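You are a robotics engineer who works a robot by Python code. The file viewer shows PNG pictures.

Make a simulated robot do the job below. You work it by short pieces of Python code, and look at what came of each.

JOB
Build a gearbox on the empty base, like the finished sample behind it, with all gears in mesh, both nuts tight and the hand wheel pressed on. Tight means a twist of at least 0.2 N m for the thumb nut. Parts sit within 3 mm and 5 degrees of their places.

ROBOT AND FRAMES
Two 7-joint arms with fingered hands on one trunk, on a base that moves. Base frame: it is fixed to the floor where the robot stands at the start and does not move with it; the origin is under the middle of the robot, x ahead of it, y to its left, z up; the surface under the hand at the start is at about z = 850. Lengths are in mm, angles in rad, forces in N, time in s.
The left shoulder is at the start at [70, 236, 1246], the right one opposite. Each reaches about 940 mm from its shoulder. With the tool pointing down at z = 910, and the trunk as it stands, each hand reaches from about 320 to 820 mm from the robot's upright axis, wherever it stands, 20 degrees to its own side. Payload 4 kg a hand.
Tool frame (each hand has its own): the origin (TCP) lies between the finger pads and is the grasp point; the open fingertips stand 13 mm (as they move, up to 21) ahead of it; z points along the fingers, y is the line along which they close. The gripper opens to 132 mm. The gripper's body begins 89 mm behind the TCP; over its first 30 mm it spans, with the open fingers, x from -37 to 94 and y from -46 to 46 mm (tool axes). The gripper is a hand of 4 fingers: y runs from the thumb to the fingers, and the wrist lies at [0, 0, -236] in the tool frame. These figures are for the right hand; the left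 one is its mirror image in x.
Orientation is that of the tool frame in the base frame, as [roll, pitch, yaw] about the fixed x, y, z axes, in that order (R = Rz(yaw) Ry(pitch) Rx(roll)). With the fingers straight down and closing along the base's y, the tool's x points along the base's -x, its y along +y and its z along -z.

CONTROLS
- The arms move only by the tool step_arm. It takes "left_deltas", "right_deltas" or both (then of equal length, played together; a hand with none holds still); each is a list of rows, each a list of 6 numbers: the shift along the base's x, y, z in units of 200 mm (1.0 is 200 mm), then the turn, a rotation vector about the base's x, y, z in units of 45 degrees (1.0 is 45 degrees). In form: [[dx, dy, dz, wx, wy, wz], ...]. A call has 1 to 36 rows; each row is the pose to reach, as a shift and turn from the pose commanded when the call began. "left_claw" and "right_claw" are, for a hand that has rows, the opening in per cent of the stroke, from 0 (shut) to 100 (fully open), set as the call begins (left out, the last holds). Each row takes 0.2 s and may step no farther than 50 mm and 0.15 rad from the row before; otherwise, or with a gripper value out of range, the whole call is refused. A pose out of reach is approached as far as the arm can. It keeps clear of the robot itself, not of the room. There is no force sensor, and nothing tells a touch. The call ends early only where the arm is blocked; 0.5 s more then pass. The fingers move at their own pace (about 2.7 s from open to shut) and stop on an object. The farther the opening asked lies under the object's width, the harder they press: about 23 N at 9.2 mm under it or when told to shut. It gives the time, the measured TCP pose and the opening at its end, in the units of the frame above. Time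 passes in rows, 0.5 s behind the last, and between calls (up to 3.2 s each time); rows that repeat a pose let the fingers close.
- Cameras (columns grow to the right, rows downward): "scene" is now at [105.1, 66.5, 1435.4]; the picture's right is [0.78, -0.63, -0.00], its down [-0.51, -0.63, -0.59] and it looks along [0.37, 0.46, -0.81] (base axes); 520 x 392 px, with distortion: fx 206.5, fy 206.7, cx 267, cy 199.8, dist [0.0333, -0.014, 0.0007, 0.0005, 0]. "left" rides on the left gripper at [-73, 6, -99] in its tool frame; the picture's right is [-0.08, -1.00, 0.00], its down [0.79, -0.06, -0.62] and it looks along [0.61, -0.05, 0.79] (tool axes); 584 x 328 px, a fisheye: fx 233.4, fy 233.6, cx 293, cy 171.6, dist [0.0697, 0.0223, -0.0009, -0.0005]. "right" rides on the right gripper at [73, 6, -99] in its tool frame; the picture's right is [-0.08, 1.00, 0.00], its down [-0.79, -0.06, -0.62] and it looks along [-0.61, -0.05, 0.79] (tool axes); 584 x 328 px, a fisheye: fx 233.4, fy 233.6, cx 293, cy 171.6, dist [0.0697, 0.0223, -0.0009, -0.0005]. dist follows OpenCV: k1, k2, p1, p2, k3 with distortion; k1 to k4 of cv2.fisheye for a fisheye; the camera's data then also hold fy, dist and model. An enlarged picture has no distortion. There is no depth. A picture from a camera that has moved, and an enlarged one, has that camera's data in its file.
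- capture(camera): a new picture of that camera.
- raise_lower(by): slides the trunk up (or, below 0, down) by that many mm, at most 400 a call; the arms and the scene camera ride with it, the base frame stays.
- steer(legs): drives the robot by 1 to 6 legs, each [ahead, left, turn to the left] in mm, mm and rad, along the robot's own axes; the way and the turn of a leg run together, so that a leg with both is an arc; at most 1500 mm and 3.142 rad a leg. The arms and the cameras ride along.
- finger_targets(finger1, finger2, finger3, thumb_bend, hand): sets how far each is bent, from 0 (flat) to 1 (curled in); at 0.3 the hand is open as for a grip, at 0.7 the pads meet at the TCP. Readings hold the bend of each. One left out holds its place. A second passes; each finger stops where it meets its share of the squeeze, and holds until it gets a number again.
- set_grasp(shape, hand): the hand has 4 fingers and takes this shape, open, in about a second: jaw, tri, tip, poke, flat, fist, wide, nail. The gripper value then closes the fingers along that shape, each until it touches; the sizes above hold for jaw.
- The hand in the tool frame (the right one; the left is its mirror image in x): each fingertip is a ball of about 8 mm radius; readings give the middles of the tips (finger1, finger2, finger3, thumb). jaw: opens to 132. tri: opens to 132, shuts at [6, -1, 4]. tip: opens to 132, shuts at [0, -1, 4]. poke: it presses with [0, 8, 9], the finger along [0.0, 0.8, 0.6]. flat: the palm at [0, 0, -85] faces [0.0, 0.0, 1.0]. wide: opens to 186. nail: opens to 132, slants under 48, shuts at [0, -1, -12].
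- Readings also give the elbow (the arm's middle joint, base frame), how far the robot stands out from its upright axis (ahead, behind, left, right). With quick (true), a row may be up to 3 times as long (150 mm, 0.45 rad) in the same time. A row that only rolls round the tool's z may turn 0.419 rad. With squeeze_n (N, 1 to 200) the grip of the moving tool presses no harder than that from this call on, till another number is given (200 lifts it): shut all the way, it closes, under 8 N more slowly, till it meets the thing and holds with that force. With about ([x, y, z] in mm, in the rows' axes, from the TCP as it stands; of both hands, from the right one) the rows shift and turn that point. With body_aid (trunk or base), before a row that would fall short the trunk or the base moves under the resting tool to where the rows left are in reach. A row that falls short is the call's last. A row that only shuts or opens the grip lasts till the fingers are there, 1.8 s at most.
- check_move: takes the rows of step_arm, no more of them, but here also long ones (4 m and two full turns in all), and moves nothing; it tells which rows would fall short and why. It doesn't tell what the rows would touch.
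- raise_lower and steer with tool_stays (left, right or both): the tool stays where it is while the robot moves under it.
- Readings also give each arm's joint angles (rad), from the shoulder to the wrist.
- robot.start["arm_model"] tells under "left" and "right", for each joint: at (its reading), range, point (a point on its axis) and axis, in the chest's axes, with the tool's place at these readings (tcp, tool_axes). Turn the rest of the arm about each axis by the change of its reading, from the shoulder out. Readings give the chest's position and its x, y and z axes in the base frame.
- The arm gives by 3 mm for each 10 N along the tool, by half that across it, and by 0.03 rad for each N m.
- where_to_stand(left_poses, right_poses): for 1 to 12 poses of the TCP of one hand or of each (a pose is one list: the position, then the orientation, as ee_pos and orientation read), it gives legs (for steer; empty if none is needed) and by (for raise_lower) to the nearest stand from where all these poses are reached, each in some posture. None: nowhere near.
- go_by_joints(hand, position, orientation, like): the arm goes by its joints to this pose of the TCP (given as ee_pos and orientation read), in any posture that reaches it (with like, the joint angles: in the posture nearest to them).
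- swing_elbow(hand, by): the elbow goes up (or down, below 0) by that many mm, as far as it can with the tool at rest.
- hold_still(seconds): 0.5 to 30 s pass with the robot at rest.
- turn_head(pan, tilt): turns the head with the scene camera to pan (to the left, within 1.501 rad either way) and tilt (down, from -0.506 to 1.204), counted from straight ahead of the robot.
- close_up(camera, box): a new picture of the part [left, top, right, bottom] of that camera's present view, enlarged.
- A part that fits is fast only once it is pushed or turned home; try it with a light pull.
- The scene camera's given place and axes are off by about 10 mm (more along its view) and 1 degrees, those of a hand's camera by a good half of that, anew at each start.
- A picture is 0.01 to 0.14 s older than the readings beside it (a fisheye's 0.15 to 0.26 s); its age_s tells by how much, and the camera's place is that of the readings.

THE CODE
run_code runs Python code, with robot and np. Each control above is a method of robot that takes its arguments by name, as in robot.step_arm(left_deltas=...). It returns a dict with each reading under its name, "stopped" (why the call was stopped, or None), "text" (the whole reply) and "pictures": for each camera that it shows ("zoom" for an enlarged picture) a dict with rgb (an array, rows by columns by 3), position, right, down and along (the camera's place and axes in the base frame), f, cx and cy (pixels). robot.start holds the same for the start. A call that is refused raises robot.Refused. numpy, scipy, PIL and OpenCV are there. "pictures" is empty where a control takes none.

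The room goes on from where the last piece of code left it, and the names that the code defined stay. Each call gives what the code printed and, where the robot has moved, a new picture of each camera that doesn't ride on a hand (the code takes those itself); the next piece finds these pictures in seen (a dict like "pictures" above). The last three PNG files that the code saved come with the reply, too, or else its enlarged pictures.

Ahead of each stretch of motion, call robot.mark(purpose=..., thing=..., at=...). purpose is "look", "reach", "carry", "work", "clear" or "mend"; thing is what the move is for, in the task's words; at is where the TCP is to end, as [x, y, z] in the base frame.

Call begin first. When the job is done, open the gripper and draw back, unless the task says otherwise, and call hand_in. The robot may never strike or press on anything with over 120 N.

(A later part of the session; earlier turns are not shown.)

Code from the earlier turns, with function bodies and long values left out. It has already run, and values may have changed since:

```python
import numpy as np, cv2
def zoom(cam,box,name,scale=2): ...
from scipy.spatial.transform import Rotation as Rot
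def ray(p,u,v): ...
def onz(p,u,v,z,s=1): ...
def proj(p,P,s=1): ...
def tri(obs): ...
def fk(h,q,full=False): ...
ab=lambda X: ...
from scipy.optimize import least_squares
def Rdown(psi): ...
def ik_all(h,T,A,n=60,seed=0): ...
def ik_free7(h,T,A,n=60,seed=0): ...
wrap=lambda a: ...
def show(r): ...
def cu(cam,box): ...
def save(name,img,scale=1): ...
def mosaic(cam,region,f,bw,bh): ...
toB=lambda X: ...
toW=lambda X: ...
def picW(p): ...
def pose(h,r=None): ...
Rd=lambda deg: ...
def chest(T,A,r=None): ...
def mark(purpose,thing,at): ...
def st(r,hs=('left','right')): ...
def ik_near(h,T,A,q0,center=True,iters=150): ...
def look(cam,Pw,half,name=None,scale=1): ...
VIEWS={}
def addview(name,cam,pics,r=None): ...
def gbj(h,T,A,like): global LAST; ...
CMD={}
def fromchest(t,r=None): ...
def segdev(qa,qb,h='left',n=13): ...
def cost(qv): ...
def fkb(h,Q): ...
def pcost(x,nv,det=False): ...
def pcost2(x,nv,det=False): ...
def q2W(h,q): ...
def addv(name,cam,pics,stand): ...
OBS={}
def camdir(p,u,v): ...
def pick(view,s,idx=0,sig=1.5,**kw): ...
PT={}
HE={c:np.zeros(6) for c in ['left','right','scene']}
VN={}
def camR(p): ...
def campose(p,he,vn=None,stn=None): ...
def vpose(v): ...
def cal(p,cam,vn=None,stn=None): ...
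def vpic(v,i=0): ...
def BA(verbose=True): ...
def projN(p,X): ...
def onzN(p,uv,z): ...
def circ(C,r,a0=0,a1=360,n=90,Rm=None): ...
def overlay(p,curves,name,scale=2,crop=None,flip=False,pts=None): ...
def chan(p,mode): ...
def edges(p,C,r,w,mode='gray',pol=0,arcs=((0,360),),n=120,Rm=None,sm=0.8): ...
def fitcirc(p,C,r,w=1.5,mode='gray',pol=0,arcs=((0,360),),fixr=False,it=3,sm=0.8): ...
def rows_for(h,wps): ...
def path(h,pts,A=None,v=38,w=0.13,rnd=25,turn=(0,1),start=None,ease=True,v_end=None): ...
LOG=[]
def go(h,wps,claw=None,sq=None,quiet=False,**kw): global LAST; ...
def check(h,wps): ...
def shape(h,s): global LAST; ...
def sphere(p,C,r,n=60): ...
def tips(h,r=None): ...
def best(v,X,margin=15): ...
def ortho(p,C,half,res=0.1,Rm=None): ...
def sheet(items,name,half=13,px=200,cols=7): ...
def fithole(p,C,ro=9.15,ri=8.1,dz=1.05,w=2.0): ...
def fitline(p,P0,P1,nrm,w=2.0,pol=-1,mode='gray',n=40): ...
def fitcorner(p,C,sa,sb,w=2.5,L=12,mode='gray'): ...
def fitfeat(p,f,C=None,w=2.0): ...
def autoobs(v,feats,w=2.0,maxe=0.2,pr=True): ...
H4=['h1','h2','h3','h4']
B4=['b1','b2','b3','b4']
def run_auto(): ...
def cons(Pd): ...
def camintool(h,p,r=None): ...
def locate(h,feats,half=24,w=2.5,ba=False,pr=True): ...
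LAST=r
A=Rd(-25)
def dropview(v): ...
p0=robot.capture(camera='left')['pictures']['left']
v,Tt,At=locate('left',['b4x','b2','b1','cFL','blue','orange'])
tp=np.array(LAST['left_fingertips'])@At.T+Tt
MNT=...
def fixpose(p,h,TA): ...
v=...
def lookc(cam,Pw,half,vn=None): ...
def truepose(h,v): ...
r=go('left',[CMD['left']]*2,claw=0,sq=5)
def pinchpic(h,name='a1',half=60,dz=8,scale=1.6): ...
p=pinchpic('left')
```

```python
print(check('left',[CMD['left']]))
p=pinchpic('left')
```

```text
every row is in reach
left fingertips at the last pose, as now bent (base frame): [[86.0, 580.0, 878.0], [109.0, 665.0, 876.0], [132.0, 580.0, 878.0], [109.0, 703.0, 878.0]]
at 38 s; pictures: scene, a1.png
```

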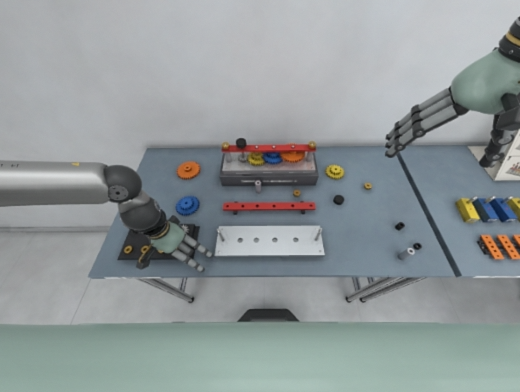

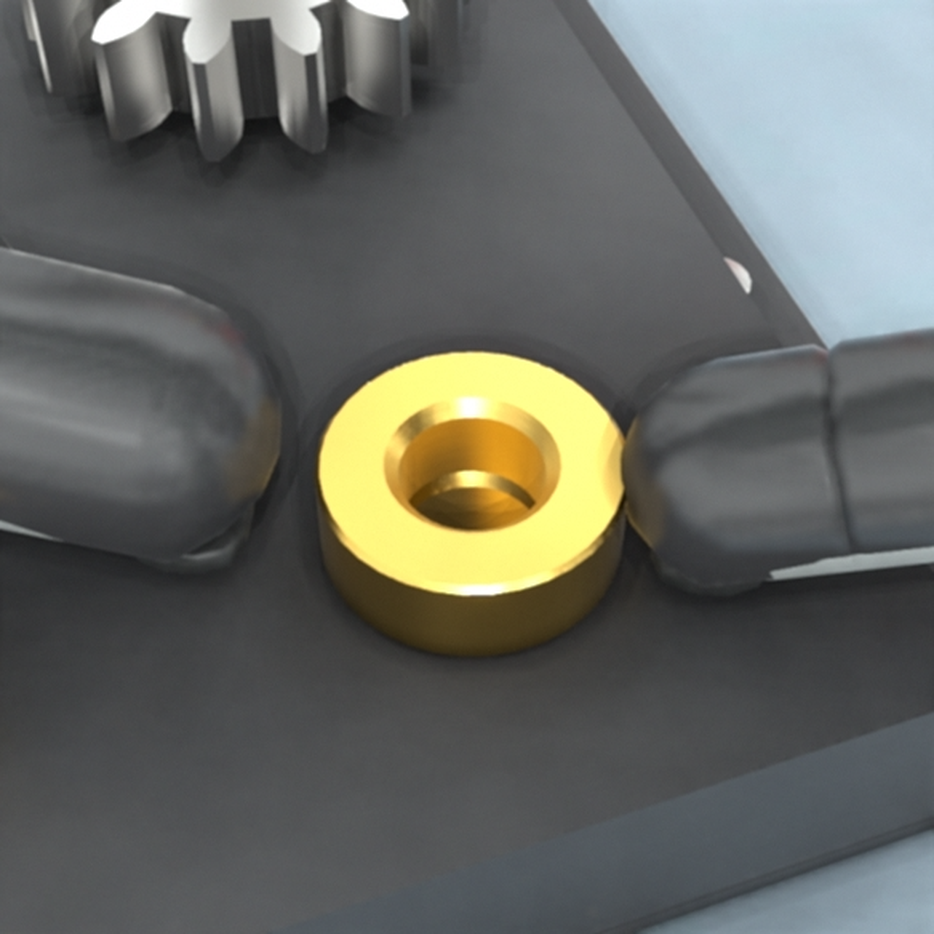

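```python
g=CMD['left'][0]+[0,0,1.6]
r=go('left',[(g,A)]*3,claw=0,sq=5); print(r['left_fingertips'],r['left_bend'])
p=pinchpic('left')
```

```text
t=39.5 left T=[384.62 575.86 868.  ] rxyz=[ -0.02   0.06 -24.81] gap=18.4 q=[1.587, 1.0, -2.15, 2.189, -1.087, -0.309, 0.677]
    meas-cmd [-0.01  0.78  0.9 ] [0.   0.06 0.19]
[[-22.5, 90.8, -2.2], [0.4, 16.3, -12.0], [22.7, 90.9, -1.8], [0.5, -19.4, -13.2]] [0.13, 0.71, 0.13, 0.53]
at 39 s; pictures: scene, a1.png
```

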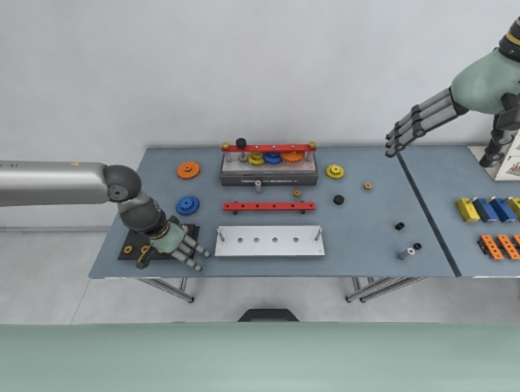

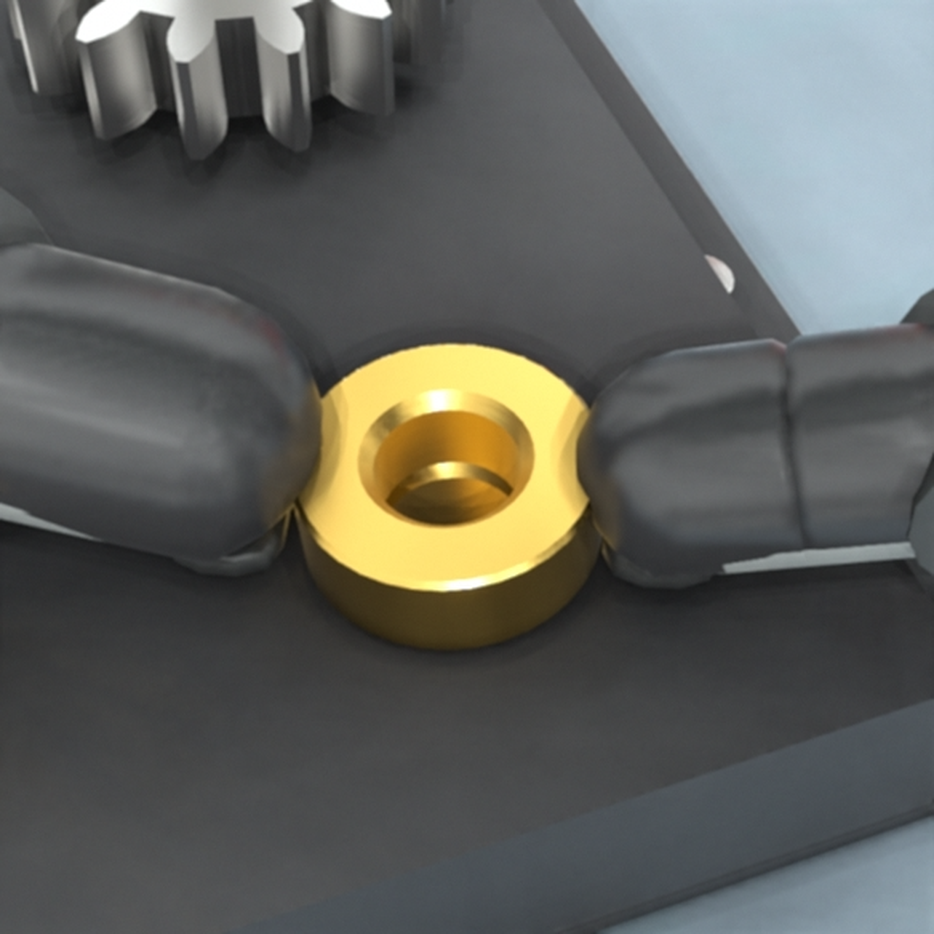

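```python
g=CMD['left'][0]+[0,0.5,8]; mark('carry','bushing',g)
r=go('left',[(g-[0,0,4],A),(g,A)]); print(r['left_fingertips'],r['left_bend'])
p=pinchpic('left')
```

```text
t=40.4 left T=[383.37 576.   875.  ] rxyz=[ -0.09   0.06 -24.76] gap=14.5 q=[1.604, 1.007, -2.143, 2.208, -1.108, -0.298, 0.693]
    meas-cmd [-1.26  0.42 -0.1 ] [-0.06  0.09  0.24]
[[-22.6, 85.6, 0.5], [0.0, 15.0, -11.7], [22.7, 89.1, -2.4], [-0.2, -17.6, -12.1]] [0.19, 0.72, 0.14, 0.55]
at 40 s; pictures: scene, a1.png
```

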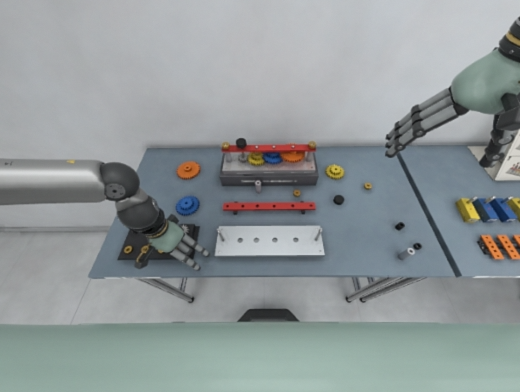

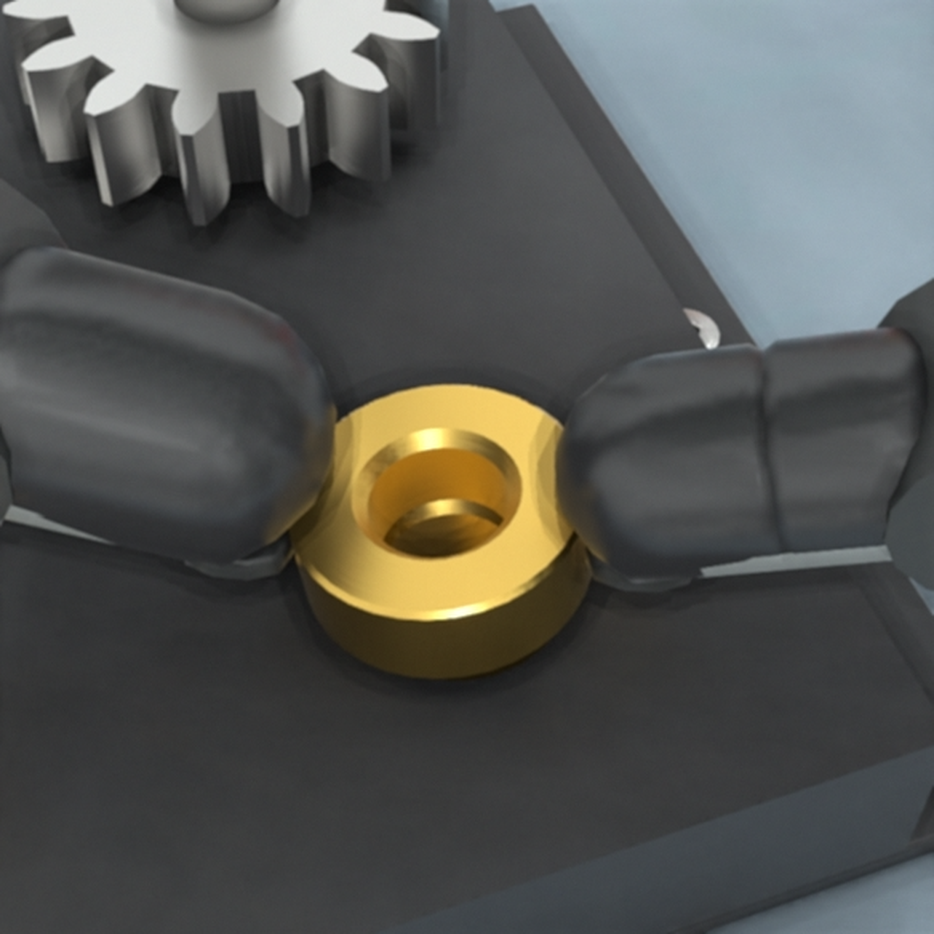

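```python
def fit3d(p,C,r,arcs,mode='R',pol=-1,w=2.5,Rm=None,tilt=False,it=4):
    """circle of known radius: free centre in 3D (and tilt)"""
    C=np.array(C,float); Rm=np.eye(3) if Rm is None else Rm; rv=np.zeros(2)
    for i in range(it):
        R_=Rot.from_rotvec([*rv,0]).as_matrix()@Rm
        E,S=edges(p,C,r,max(w*0.55**i,0.6),mode,pol,arcs,Rm=R_); E=E[S>0.25*np.median(S)]
        D=np.outer((E[:,0]-p['cx'])/p['f'],p['right'])+np.outer((E[:,1]-p['cy'])/p['f'],p['down'])+p['along']
        def f(x):
            n=(Rot.from_rotvec([x[3],x[4],0]).as_matrix()@Rm)[:,2]; X=p['position']+D*(((x[:3]-p['position'])@n)/(D@n))[:,None]
            return np.r_[np.linalg.norm(X-x[:3],axis=1)-r, x[3:]*(0.3 if tilt else 1000)]
        s=least_squares(f,np.r_[C,rv],loss='cauchy',f_scale=0.08,x_scale=[1,1,1,.05,.05]); C=s.x[:3]; rv=s.x[3:]
    return C,np.degrees(rv),float(np.median(np.abs(s.fun))),E
v,Tt,At=locate('left',['b2','b1','blue'])
p=lookc('left',Tt+[0,0,8],50,VN[v])
C,rv,e,E=fit3d(p,[385.3,576.9,878],10.9,((-25-45,-25+45),(155-50,155+50))); print(C,rv,e)
C2,rv2,e2,E2=fit3d(p,C,6.15,((155-80,155+80),),pol=1,w=1); print(C2,rv2,e2)
overlay(p,[circ(C,10.9),circ(C-[0,0,8],11),circ(PT['b4']+[-.4,.3,-8],11)],'a1',1.8,flip=True,pts=E)
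p=lookc('scene',Tt,43); save('a2',p['rgb'],2)
```

```text
L07v b2:0.0,0.0/0.03 b1:-0.0,-0.0/0.05 blue:-0.0,-0.0/0.02
L07v VN [ 1.22 -0.44 -0.81] [-0.05 -0.14  0.07] true [384.87 575.56 874.39] [ -0.08  -0.09 -24.69] true-cmd [ 0.23 -0.02 -0.71]
[385.77 578.27 879.64] [-0. -0.] 0.04183465803034725
[383.07 578.9  883.95] [ 0. -0.] 0.022624575893742893
at 40 s; pictures: a1.png, a2.png
```

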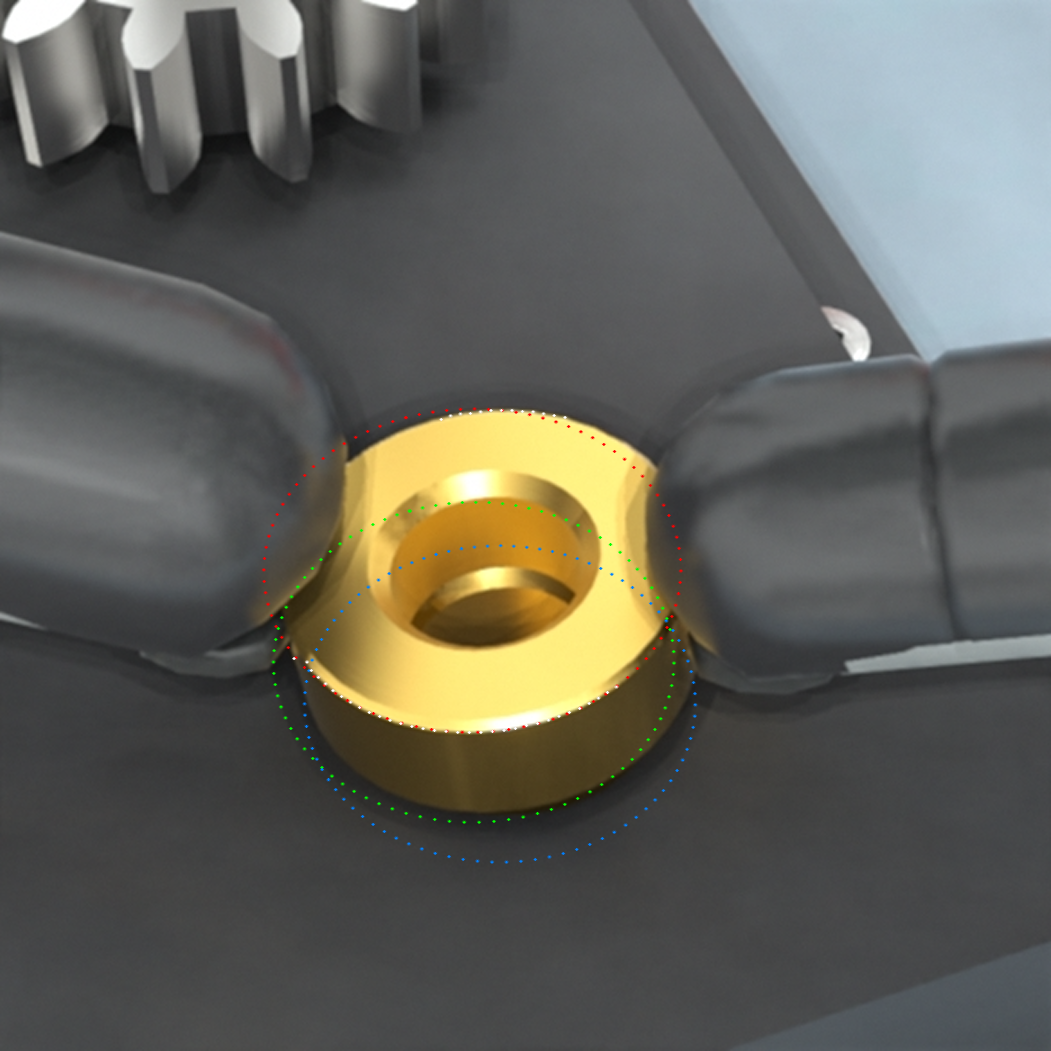

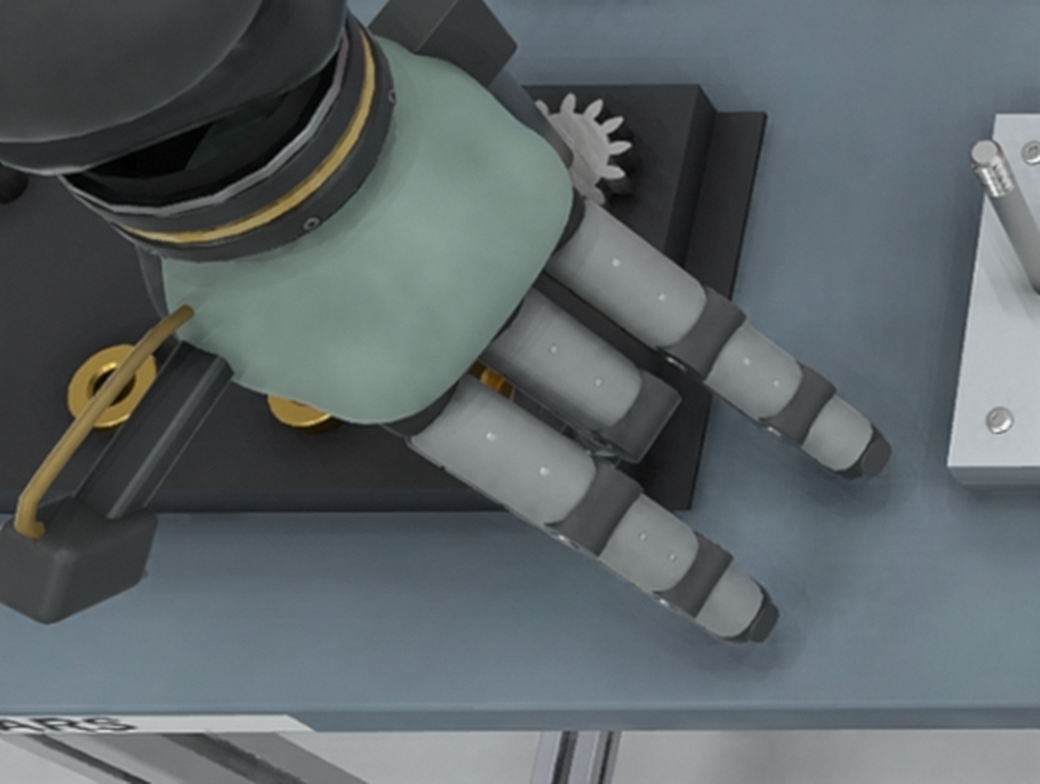

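```python
g0=CMD['left'][0]; mark('carry','bushing',g0+[0,0,20])
r=go('left',[(g0+[0,0,z],A) for z in (4,9,15,20)]); print(r['left_fingertips'],r['left_bend'])
v,Tt,At=locate('left',['b2','b1','b3','blue'])
p=lookc('left',Tt+[0,0,3],50,VN[v])
C,rv,e,E=fit3d(p,Tt+[.8,2,5],10.9,((-25-50,-25+50),(155-55,155+55)),tilt=True); print(C,rv,e,'in tool',At.T@(C-Tt))
Rm=Rot.from_rotvec(np.radians([*rv,0])).as_matrix()
overlay(p,[circ(C,10.9,Rm=Rm),circ(C-8*Rm[:,2],11,Rm=Rm),circ(C-20*Rm[:,2],8,Rm=Rm)],'a1',1.8,flip=True,pts=E)
```

```text
t=41.7 left T=[385.56 575.98 895.1 ] rxyz=[ -0.02   0.06 -24.81] gap=14.4 q=[1.646, 1.026, -2.119, 2.241, -1.157, -0.262, 0.719]
    meas-cmd [0.93 0.4  0.  ] [0.   0.06 0.19]
[[-22.5, 82.2, 1.2], [0.0, 15.0, -11.7], [23.5, 89.3, -1.8], [-0.2, -17.6, -12.1]] [0.22, 0.71, 0.14, 0.55]
L08v b2:-0.0,-0.0/0.03 b1:0.0,0.0/0.03 b3:0.0,0.0/0.04 blue:-0.0,-0.0/0.03
L08v VN [-1.04  0.19 -0.39] [-0.09 -0.12  0.06] true [384.77 576.1  894.9 ] [ -0.05  -0.09 -24.75] true-cmd [ 0.14  0.52 -0.2 ]
[385.85 577.24 897.81] [-0.04  2.38] 0.015419222762803386 in tool [ 0.51 -1.49 -2.91]
at 42 s; pictures: scene, a1.png
```

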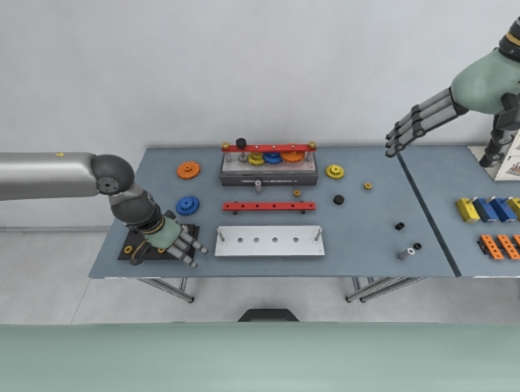

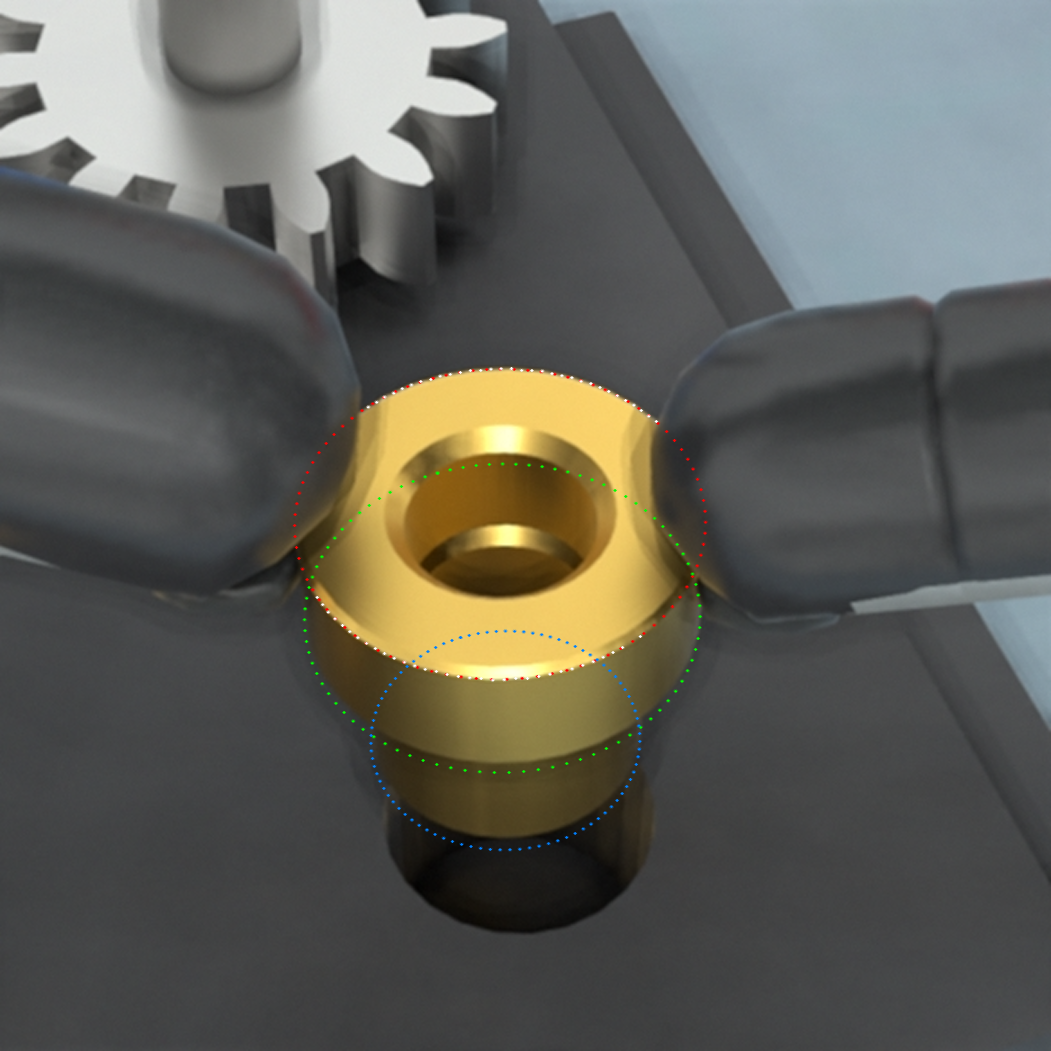

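```python
A=Rd(-90); held=np.array([0.3,-1.5,-2.9])
g=PT['h1']+[0,0,19+9]-A@held; print(g); mark('carry','bushing',g)
T0=CMD['left'][0]
w=path('left',[[T0[0],T0[1]-10,975],[g[0],g[1]+15,975],g],A,v=30,rnd=35,turn=(0.2,0.75)); print(len(w),check('left',w))
r=go('left',w)
v,Tt,At=locate('left',['h2','h3','h4','cFR','cBR','cFL','cBL'])
p0=robot.capture(camera='left')['pictures']['left']; save('a0',p0['rgb'][::-1,::-1],2)
p=lookc('left',Tt+[0,0,-6],55,VN[v])
C,rv,e,E=fit3d(p,Tt+At@held,10.9,((-90-50,-90+50),(90-55,90+55)),tilt=True); print(C,rv,e,'in tool',At.T@(C-Tt))
Rm=Rot.from_rotvec(np.radians([*rv,0])).as_matrix()
overlay(p,[circ(C,10.9,Rm=Rm),circ(C-7.2*Rm[:,2],11,Rm=Rm),circ(C-18.5*Rm[:,2],7.9,Rm=Rm),circ(PT['h1'],9.15)],'a1',1.8,flip=True,pts=E)
```

```text
[413.86 387.39 893.21]
16 every row is in reach
left fingertips at the last pose, as now bent (base frame): [[130.0, 512.0, 892.0], [200.0, 519.0, 904.0], [142.0, 466.0, 895.0], [230.0, 532.0, 905.0]]
t=45.8 left T=[414.23 388.   895.3 ] rxyz=[ -0.32  -0.06 -90.13] gap=14.4 q=[1.614, 0.398, -2.039, 2.053, -1.148, -0.166, 0.04]
    meas-cmd [0.38 0.62 2.09] [-0.06  0.32 -0.13]
L09v h2:0.0,-0.0/0.04 h3:0.0,-0.1/0.03 h4:-0.0,-0.2/0.03 cFR:0.2,0.0/0.10 cBR:-0.3,0.1/0.09 cFL:0.1,0.0/0.00 cBL:-0.0,0.2/0.00
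L09v VN [-1.45 -1.28 -0.99] [-0.04 -0.09  0.13] true [413.12 386.66 894.38] [ -0.23  -0.1  -90.  ] true-cmd [-0.74 -0.73  1.17]
[415.05 383.71 894.32] [1.29 3.58] 0.07923588127472936 in tool [ 2.94 -1.93  0.06]
at 46 s; pictures: scene, a0.png, a1.png
```

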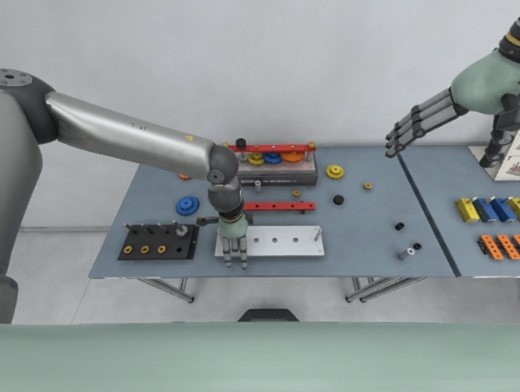

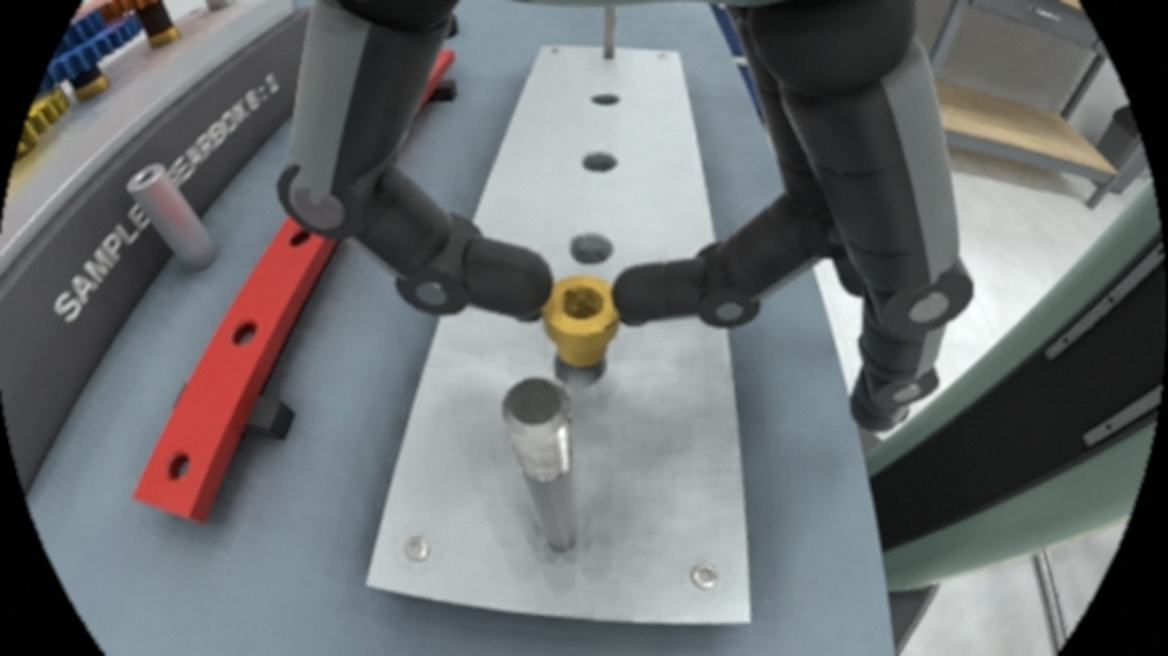

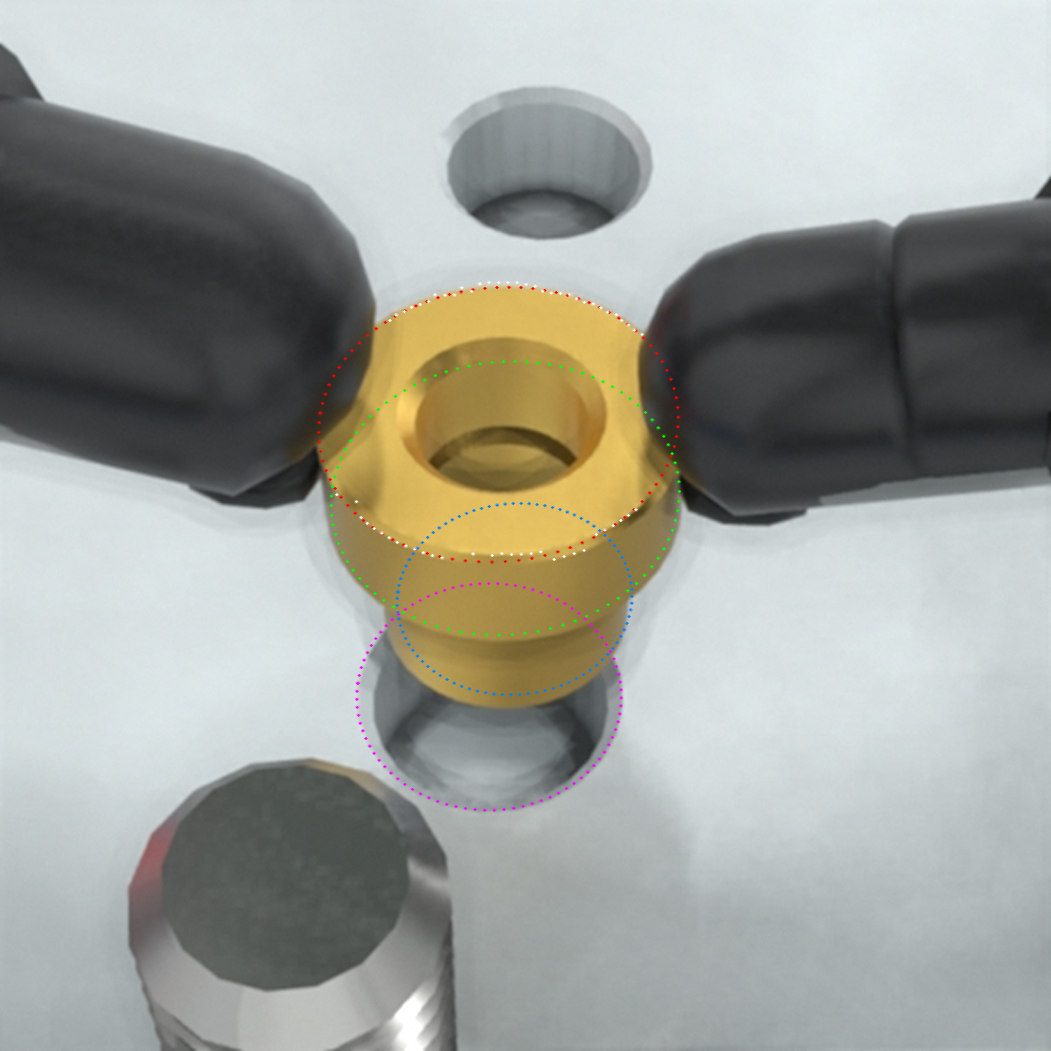

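```python
def fitmulti(p,C,Rm,specs,w=2.0,it=4,tiltw=0.3,prior=None):
    """rigid body of coaxial circles; specs: (dz, r, arcs (deg, 0 = away from the camera), mode, pol)"""
    C=np.array(C,float); rv=np.zeros(2); d=C-p['position']; a0=np.degrees(np.arctan2(d[1],d[0])); 
    for i in range(it):
        R_=Rot.from_rotvec([*rv,0]).as_matrix()@Rm; Es=[]
        for dz,r,arcs,mode,pol in specs:
            E,S=edges(p,C+dz*R_[:,2],r,max(w*0.55**i,0.5),mode,pol,[(a+a0,b+a0) for a,b in arcs],Rm=R_,n=180); Es.append(E[S>0.3*np.median(S)])
        Ds=[np.outer((E[:,0]-p['cx'])/p['f'],p['right'])+np.outer((E[:,1]-p['cy'])/p['f'],p['down'])+p['along'] for E in Es]
        def f(x,det=False):
            n=(Rot.from_rotvec([x[3],x[4],0]).as_matrix()@Rm)[:,2]; o=[]
            for (dz,r,*_),D in zip(specs,Ds):
                c=x[:3]+dz*n; X=p['position']+D*(((c-p['position'])@n)/(D@n))[:,None]; o.append(np.linalg.norm(X-c,axis=1)-r)
            if det: return o
            o.append(x[3:]*tiltw)
            if prior is not None: o.append([(x[2]-prior[0])*prior[1]])
            return np.concatenate(o)
        s=least_squares(f,np.r_[C,rv],loss='soft_l1',f_scale=0.06,x_scale=[1,1,1,.05,.05]); C=s.x[:3]; rv=s.x[3:]
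    R_=Rot.from_rotvec([*rv,0]).as_matrix()@Rm
    return C,R_,[(round(float(np.median(o)),2),round(float(np.std(o)),2)) for o in f(s.x,True)],np.vstack(Es)
tiltdeg=lambda R_:np.degrees(R_[:2,2])
for it in range(1):
    BA()
v,Tt,At=locate('left',['h2','h3','h4','cFR','cBR','cFL','cBL'])
p=lookc('left',Tt+[0,0,-6],42,VN[v])
BUSH=[(0,10.75,((-42,42),),'brass',-1),(-0.4,11,((125,235),),'R',-1),(-7.7,11,((105,135),(225,255)),'brass',-1),(0,6.15,((130,230),),'R',1)]
C,Rm,e,E=fitmulti(p,Tt+At@[.5,-1.5,-3.1],np.eye(3),BUSH); print(C,tiltdeg(Rm),e,'in tool',At.T@(C-Tt))
overlay(p,[circ(C,10.75,Rm=Rm),circ(C-7.7*Rm[:,2],11,Rm=Rm),circ(C-19*Rm[:,2],7.9,Rm=Rm),circ(PT['h1'],9.15)],'a1',1.8,flip=True,pts=E); print(PT['h1'])
```

```text
cost 51.5189751908329 n 301
left [ 1.05 -1.8  -5.72] [ 0.28  0.29 -0.35] +- [0.38 1.5  1.89] [0.05 0.11 0.14]
right [-2.99  1.34  1.06] [0.11 0.41 0.41] +- [1.08 1.9  2.06] [0.1  0.13 0.15]
scene [ 5.16  7.32 11.92] [-0.21 -0.47  0.27] +- [1.31 1.76 2.15] [0.08 0.12 0.16]
  LA [0.39 0.1  0.2 ] [ 0.03  0.   -0.06] rms 0.12 worst BL 0.35
  SC [ 0.3  -0.06  0.16] [0.01 0.02 0.01] rms 0.32 worst BL 0.69
  L0 [ 0.3  -0.16 -0.19] [ 0.07 -0.02  0.05] rms 0.44 worst FL 1.00
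  R0 [-0.23  0.22 -0.18] [-0.01  0.06  0.07] rms 0.38 worst BR 0.64
  S0 [ 0.09 -0.45 -0.25] [-0.04  0.01 -0.04] rms 0.23 worst r1 0.42
  SA [ 0.06 -0.12 -0.17] [ 0.04 -0.03  0.01] rms 0.17 worst BL 0.39
  LB [-0.3   0.48  1.13] [ 0.05  0.06 -0.05] rms 0.04 worst cBL 0.10
  L04v [ 0.19 -0.36 -0.05] [-0.03 -0.01 -0.01] rms 0.01 worst b2 0.01
  L06v [-0.46  0.11  0.13] [ 0.07  0.1  -0.05] rms 0.02 worst b1 0.02
  L07v [ 1.21 -0.18 -0.41] [-0.03 -0.08  0.03] rms 0.02 worst b2 0.03
  L08v [-0.99  0.38  0.02] [-0.06 -0.05  0.04] rms 0.03 worst b3 0.04
  L09v [-0.4  -0.3  -0.75] [-0.   -0.03  0.07] rms 0.05 worst cBL 0.07
L10v h2:-0.0,-0.0/0.04 h3:0.0,-0.0/0.03 h4:0.0,-0.1/0.03 cFR:0.0,0.0/0.09 cBR:-0.0,0.0/0.09 cFL:0.0,0.0/0.01 cBL:-0.0,0.0/0.01
L10v VN [-0.41 -0.3  -0.83] [-0.01 -0.02  0.08] true [413.97 387.7  894.49] [ -0.3   -0.07 -90.05] true-cmd [0.11 0.31 1.28]
[415.93 385.47 897.41] [ 2.72 -3.68] [(0.01, 0.04), (-0.2, 0.24), (0.01, 0.05), (0.11, 0.24)] in tool [ 2.23 -1.95 -2.93]
[416.38 387.5  868.99]
at 46 s; pictures: a1.png
```

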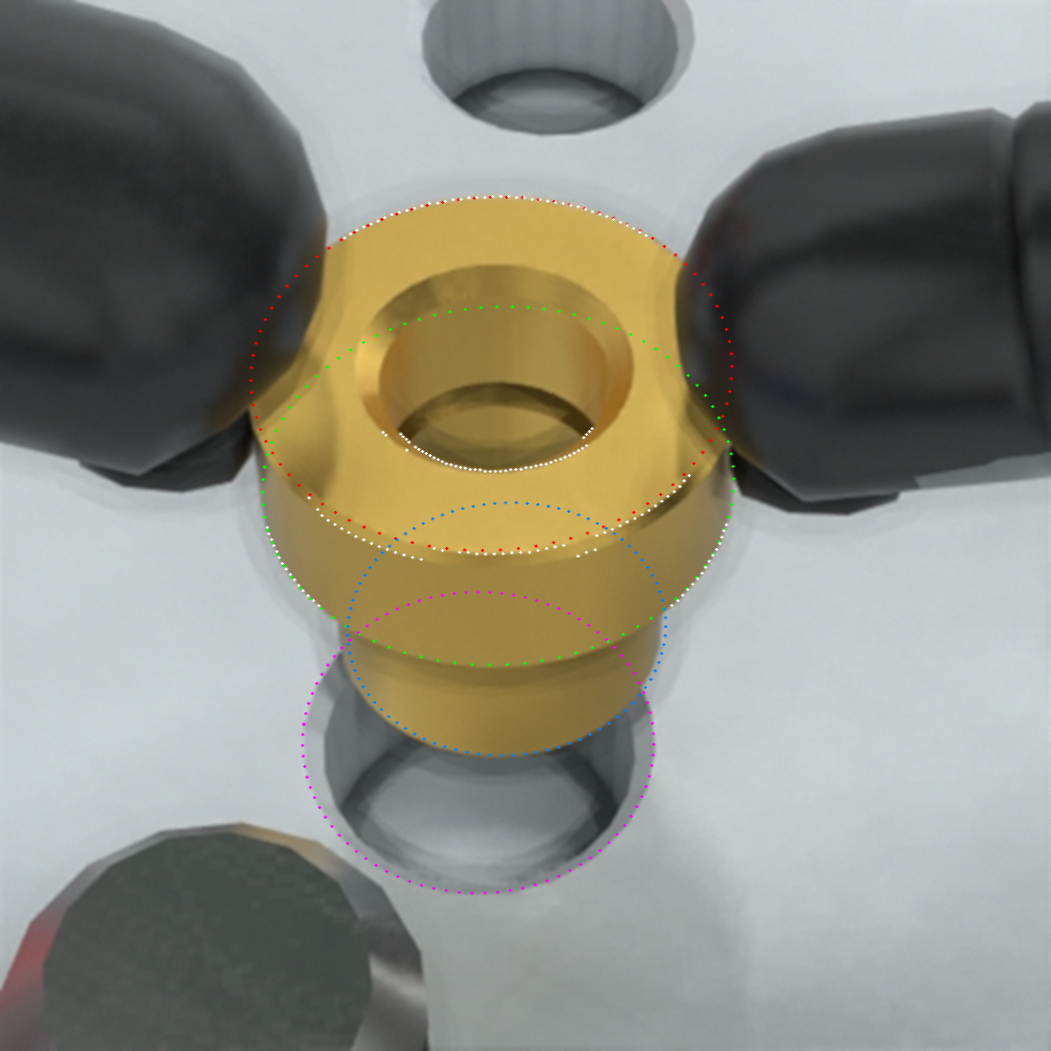

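```python
BUSH2=BUSH[:3]+[(-19,7.9,((110,250),),'brass',-1)]
C,Rm,e,E=fitmulti(p,C,Rm,BUSH2,w=1); print(C,tiltdeg(Rm),e)
def aligned(h,Tt,At,C,ax,goalC,k=1.0,dyaw=0):
    """command that takes the held point C to goalC and stands the axis ax upright (share k)"""
    rv=np.cross(ax,[0,0,1.]); rv=rv/max(np.linalg.norm(rv),1e-9)*np.arccos(np.clip(ax[2],-1,1))*k
    E_=Rot.from_euler('z',dyaw,degrees=True).as_matrix()@Rot.from_rotvec(rv).as_matrix()
    Tn=np.array(goalC)+E_@(Tt-C)
    return CMD[h][0]+(Tn-Tt), E_@CMD[h][1]
foot=C-19*Rm[:,2]; print('foot',foot,'hole',PT['h1'])
g,Ag=aligned('left',Tt,At,foot,Rm[:,2],PT['h1']+[0,0,2.5],k=0.8); mark('carry','bushing',g)
T0=CMD['left'][0]
r=go('left',[((g+T0)/2+[(g-T0)[0]/2,(g-T0)[1]/2,0],Ag),(g,Ag)])
heldT=At.T@(C-Tt); heldR=At.T@Rm
def seebush(hole,feats,name='a1'):
    global Tt,At,C,Rm,v,p,heldT,heldR
    v,Tt,At=locate('left',feats)
    p=lookc('left',Tt+[0,0,-4],42,VN[v])
    R0=At@heldR; ax=R0[:,2]; R0=Rot.from_rotvec(np.cross([0,0,1.],ax)).as_matrix()
    C0=Tt+At@heldT; inside=(C0[2]-19)<PT[hole][2]+0.5
    C,Rm,e,E=fitmulti(p,C0,R0,BUSH[:3] if inside else BUSH2,w=1.5); print('top',C,'tilt',tiltdeg(Rm),e,'in tool',At.T@(C-Tt)); print('foot-hole',C-19*Rm[:,2]-PT[hole],'top-hole',C-PT[hole])
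    overlay(p,[circ(C,10.75,Rm=Rm),circ(C-7.7*Rm[:,2],11,Rm=Rm),circ(C-19*Rm[:,2],7.9,Rm=Rm),circ(PT[hole],9.15)],name,1.6,flip=True)
    heldT=At.T@(C-Tt); heldR=At.T@Rm
F1=['h2','h3','h4','cFR','cBR','cFL','cBL']
seebush('h1',F1)
```

```text
[415.91 385.32 897.46] [ 1.9  -4.85] [(-0.01, 0.04), (-0.01, 0.17), (0.05, 0.09), (-0.0, 0.02)]
foot [415.28 386.92 878.54] hole [416.38 387.5  868.99]
t=46.7 left T=[413.69 390.9  886.8 ] rxyz=[  1.41  -3.84 -90.07] gap=14.4 q=[1.59, 0.471, -2.049, 2.091, -1.079, -0.237, -0.014]
    meas-cmd [-0.84  1.85  0.77] [ 0.04  0.12 -0.03]
L11v h2:-0.0,-0.0/0.03 h3:-0.0,-0.0/0.03 h4:-0.0,0.1/0.03 cFR:0.0,0.5/0.08 cBR:-0.0,0.2/0.07 cFL:-0.0,-0.0/0.01 cBL:0.0,-0.0/0.01
L11v VN [0.33 1.87 0.79] [-0.13  0.05 -0.  ] true [413.93 392.55 887.77] [  1.35  -3.96 -90.07] true-cmd [-0.6   3.51  1.74]
top [415.71 390.27 890.85] tilt [-0.02 -0.99] [(-0.0, 0.08), (-0.01, 0.12), (0.1, 0.05), (-0.01, 0.04)] in tool [ 2.48 -1.85 -2.87]
foot-hole [-0.67  3.1   2.86] top-hole [-0.67  2.77 21.86]
at 47 s; pictures: scene, a1.png
```

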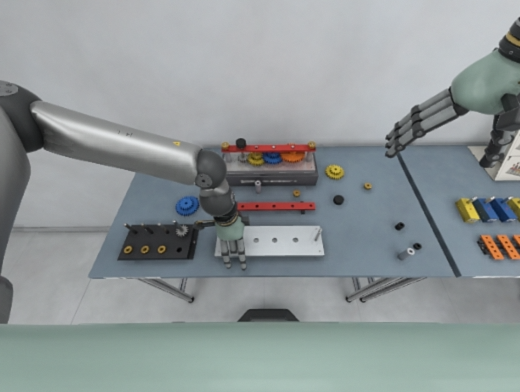

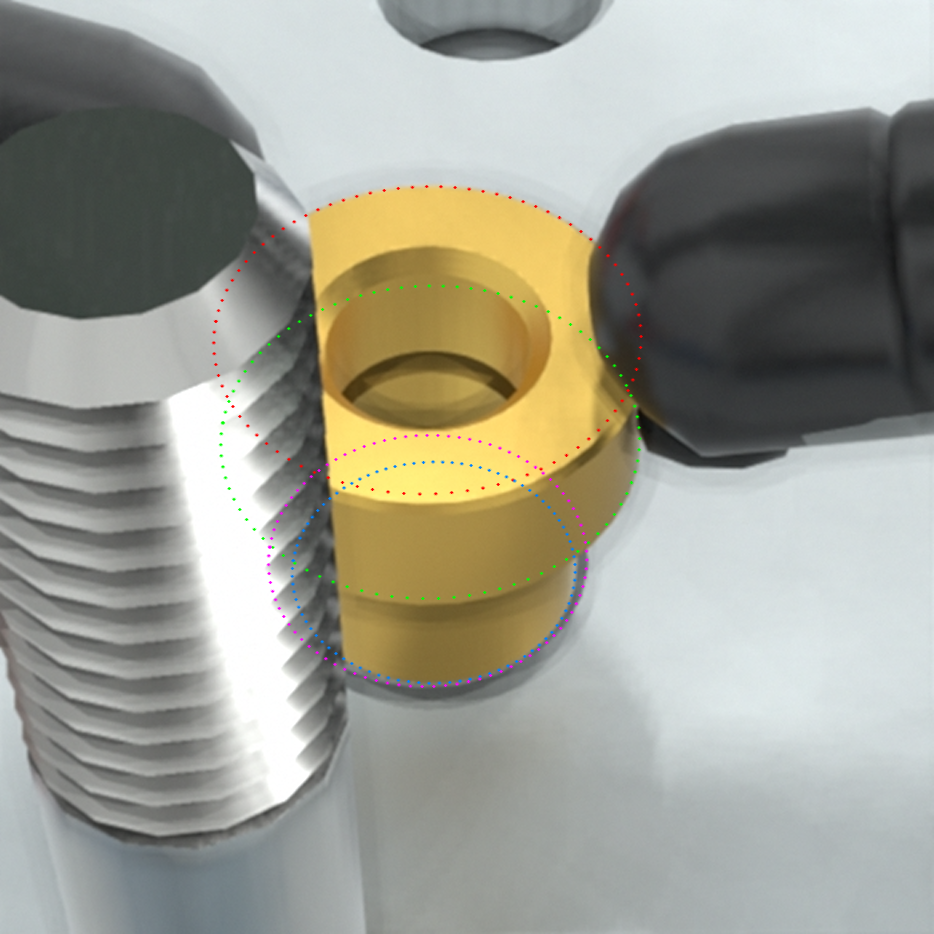

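```python
dropview('L11v'); dropview('L09v')
def settle(h,t=0.5):
    global LAST
    r=robot.hold_still(seconds=t); LAST=r; st(r,[h]); print('    meas-cmd',pose(h)[0]-CMD[h][0]); return r
seebush('h1',F1,'a0'); dropview(v)
settle('left')
seebush('h1',F1)
```

```text
L12v h2:-0.0,-0.0/0.03 h3:-0.0,-0.0/0.03 h4:-0.0,0.1/0.03 cFR:0.1,0.6/0.07 cBR:-0.0,0.2/0.06 cFL:-0.0,-0.0/0.01 cBL:0.0,-0.0/0.01
L12v VN [0.38 1.89 0.81] [-0.13  0.07 -0.01] true [413.94 392.57 887.79] [  1.34  -3.97 -90.08] true-cmd [-0.59  3.53  1.75]
top [415.7  390.29 890.86] tilt [-0.07 -1.06] [(-0.0, 0.07), (-0.01, 0.09), (0.1, 0.05), (-0.01, 0.04)] in tool [ 2.49 -1.83 -2.87]
foot-hole [-0.66  3.14  2.88] top-hole [-0.68  2.79 21.88]
t=47.2 left T=[414.2 388.9 887.2] rxyz=[  1.41  -3.84 -90.07] gap=14.4 q=[1.592, 0.473, -2.049, 2.093, -1.079, -0.237, -0.016]
    meas-cmd [-0.33 -0.14  1.17]
L13v h2:-0.2,-0.4/0.08 h3:-0.1,-0.2/0.06 h4:-0.0,-0.0/0.05 cFR:0.3,0.0/0.05 cBR:-0.1,0.0/0.03 cFL:0.2,-1.5/0.01 cBL:-1.0,-1.4/0.01
L13v VN [0.15 3.34 0.24] [-0.08  0.02  0.04] true [414.38 392.12 887.56] [  1.39  -3.92 -90.03] true-cmd [-0.16  3.07  1.52]
top [416.16 389.86 890.66] tilt [ 0.01 -1.05] [(-0.0, 0.03), (-0.01, 0.1), (0.1, 0.06), (-0.0, 0.05)] in tool [ 2.46 -1.85 -2.9 ]
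foot-hole [-0.23  2.71  2.68] top-hole [-0.23  2.36 21.67]
at 47 s; pictures: scene, a0.png, a1.png
```

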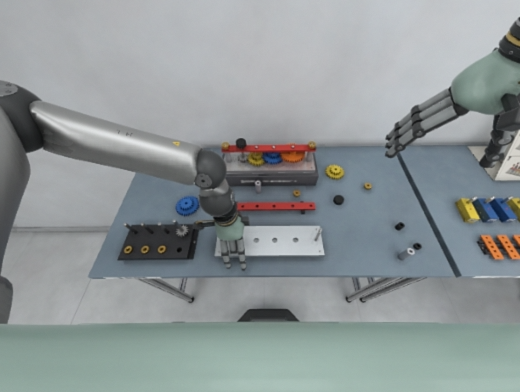

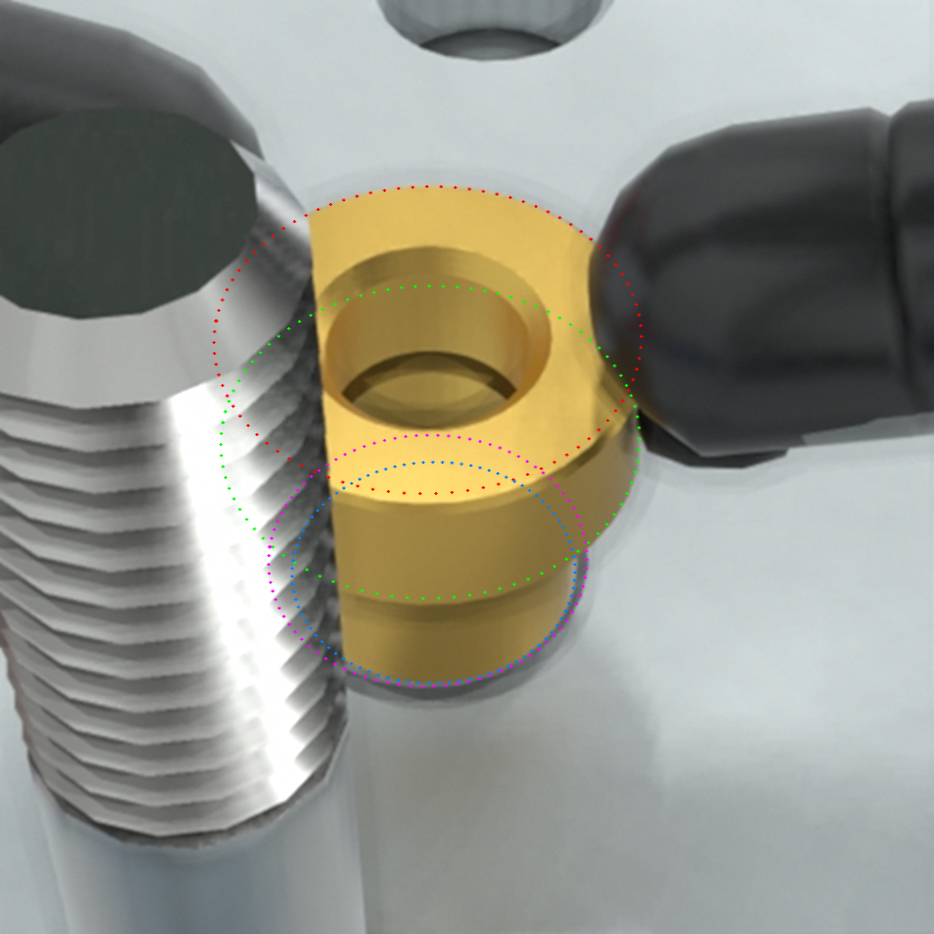

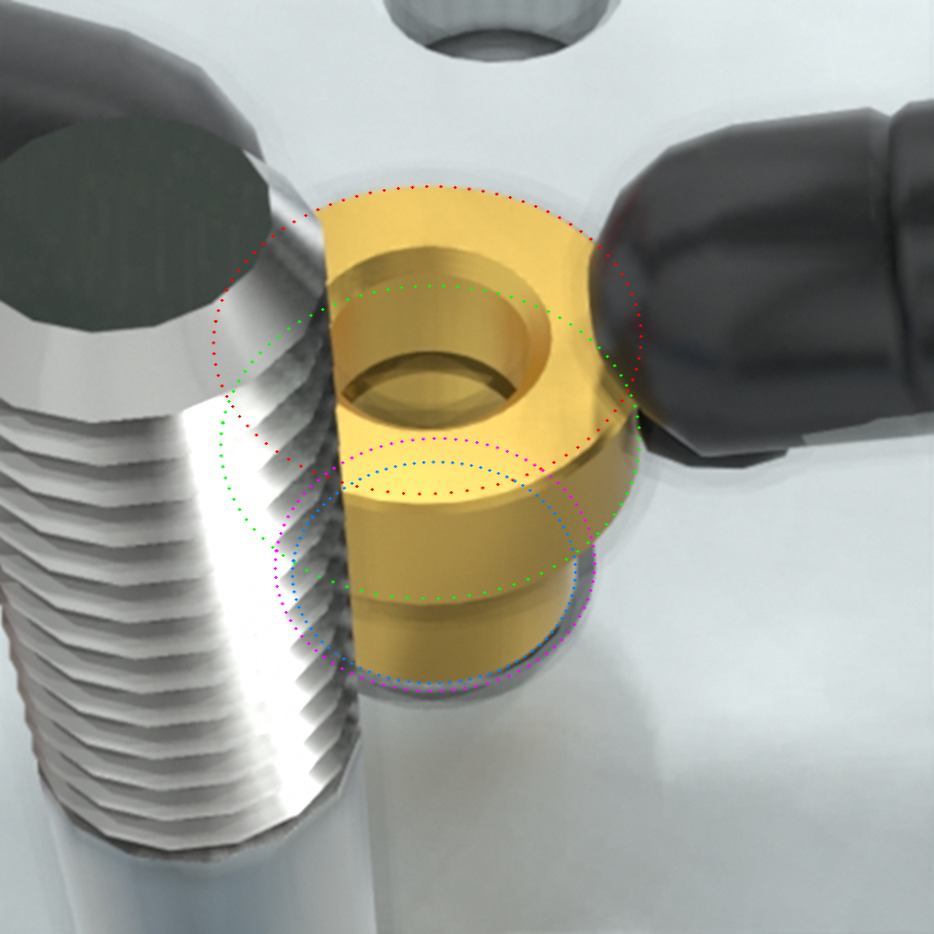

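```python
sheet([(vv,f) for vv in ['L10v','L13v'] for f in ['h2','h3','h4','cFL','cBL','cFR','cBR']],'a1')
print(vpose('L10v')[0],vpose('L13v')[0],PT['cFL'],PT['cBL'])
```

```text
[409.24 465.83 996.82] [406.62 476.93 984.23] [366.16 462.45 868.96] [466.22 462.59 869.  ]
at 47 s; pictures: a1.png
```

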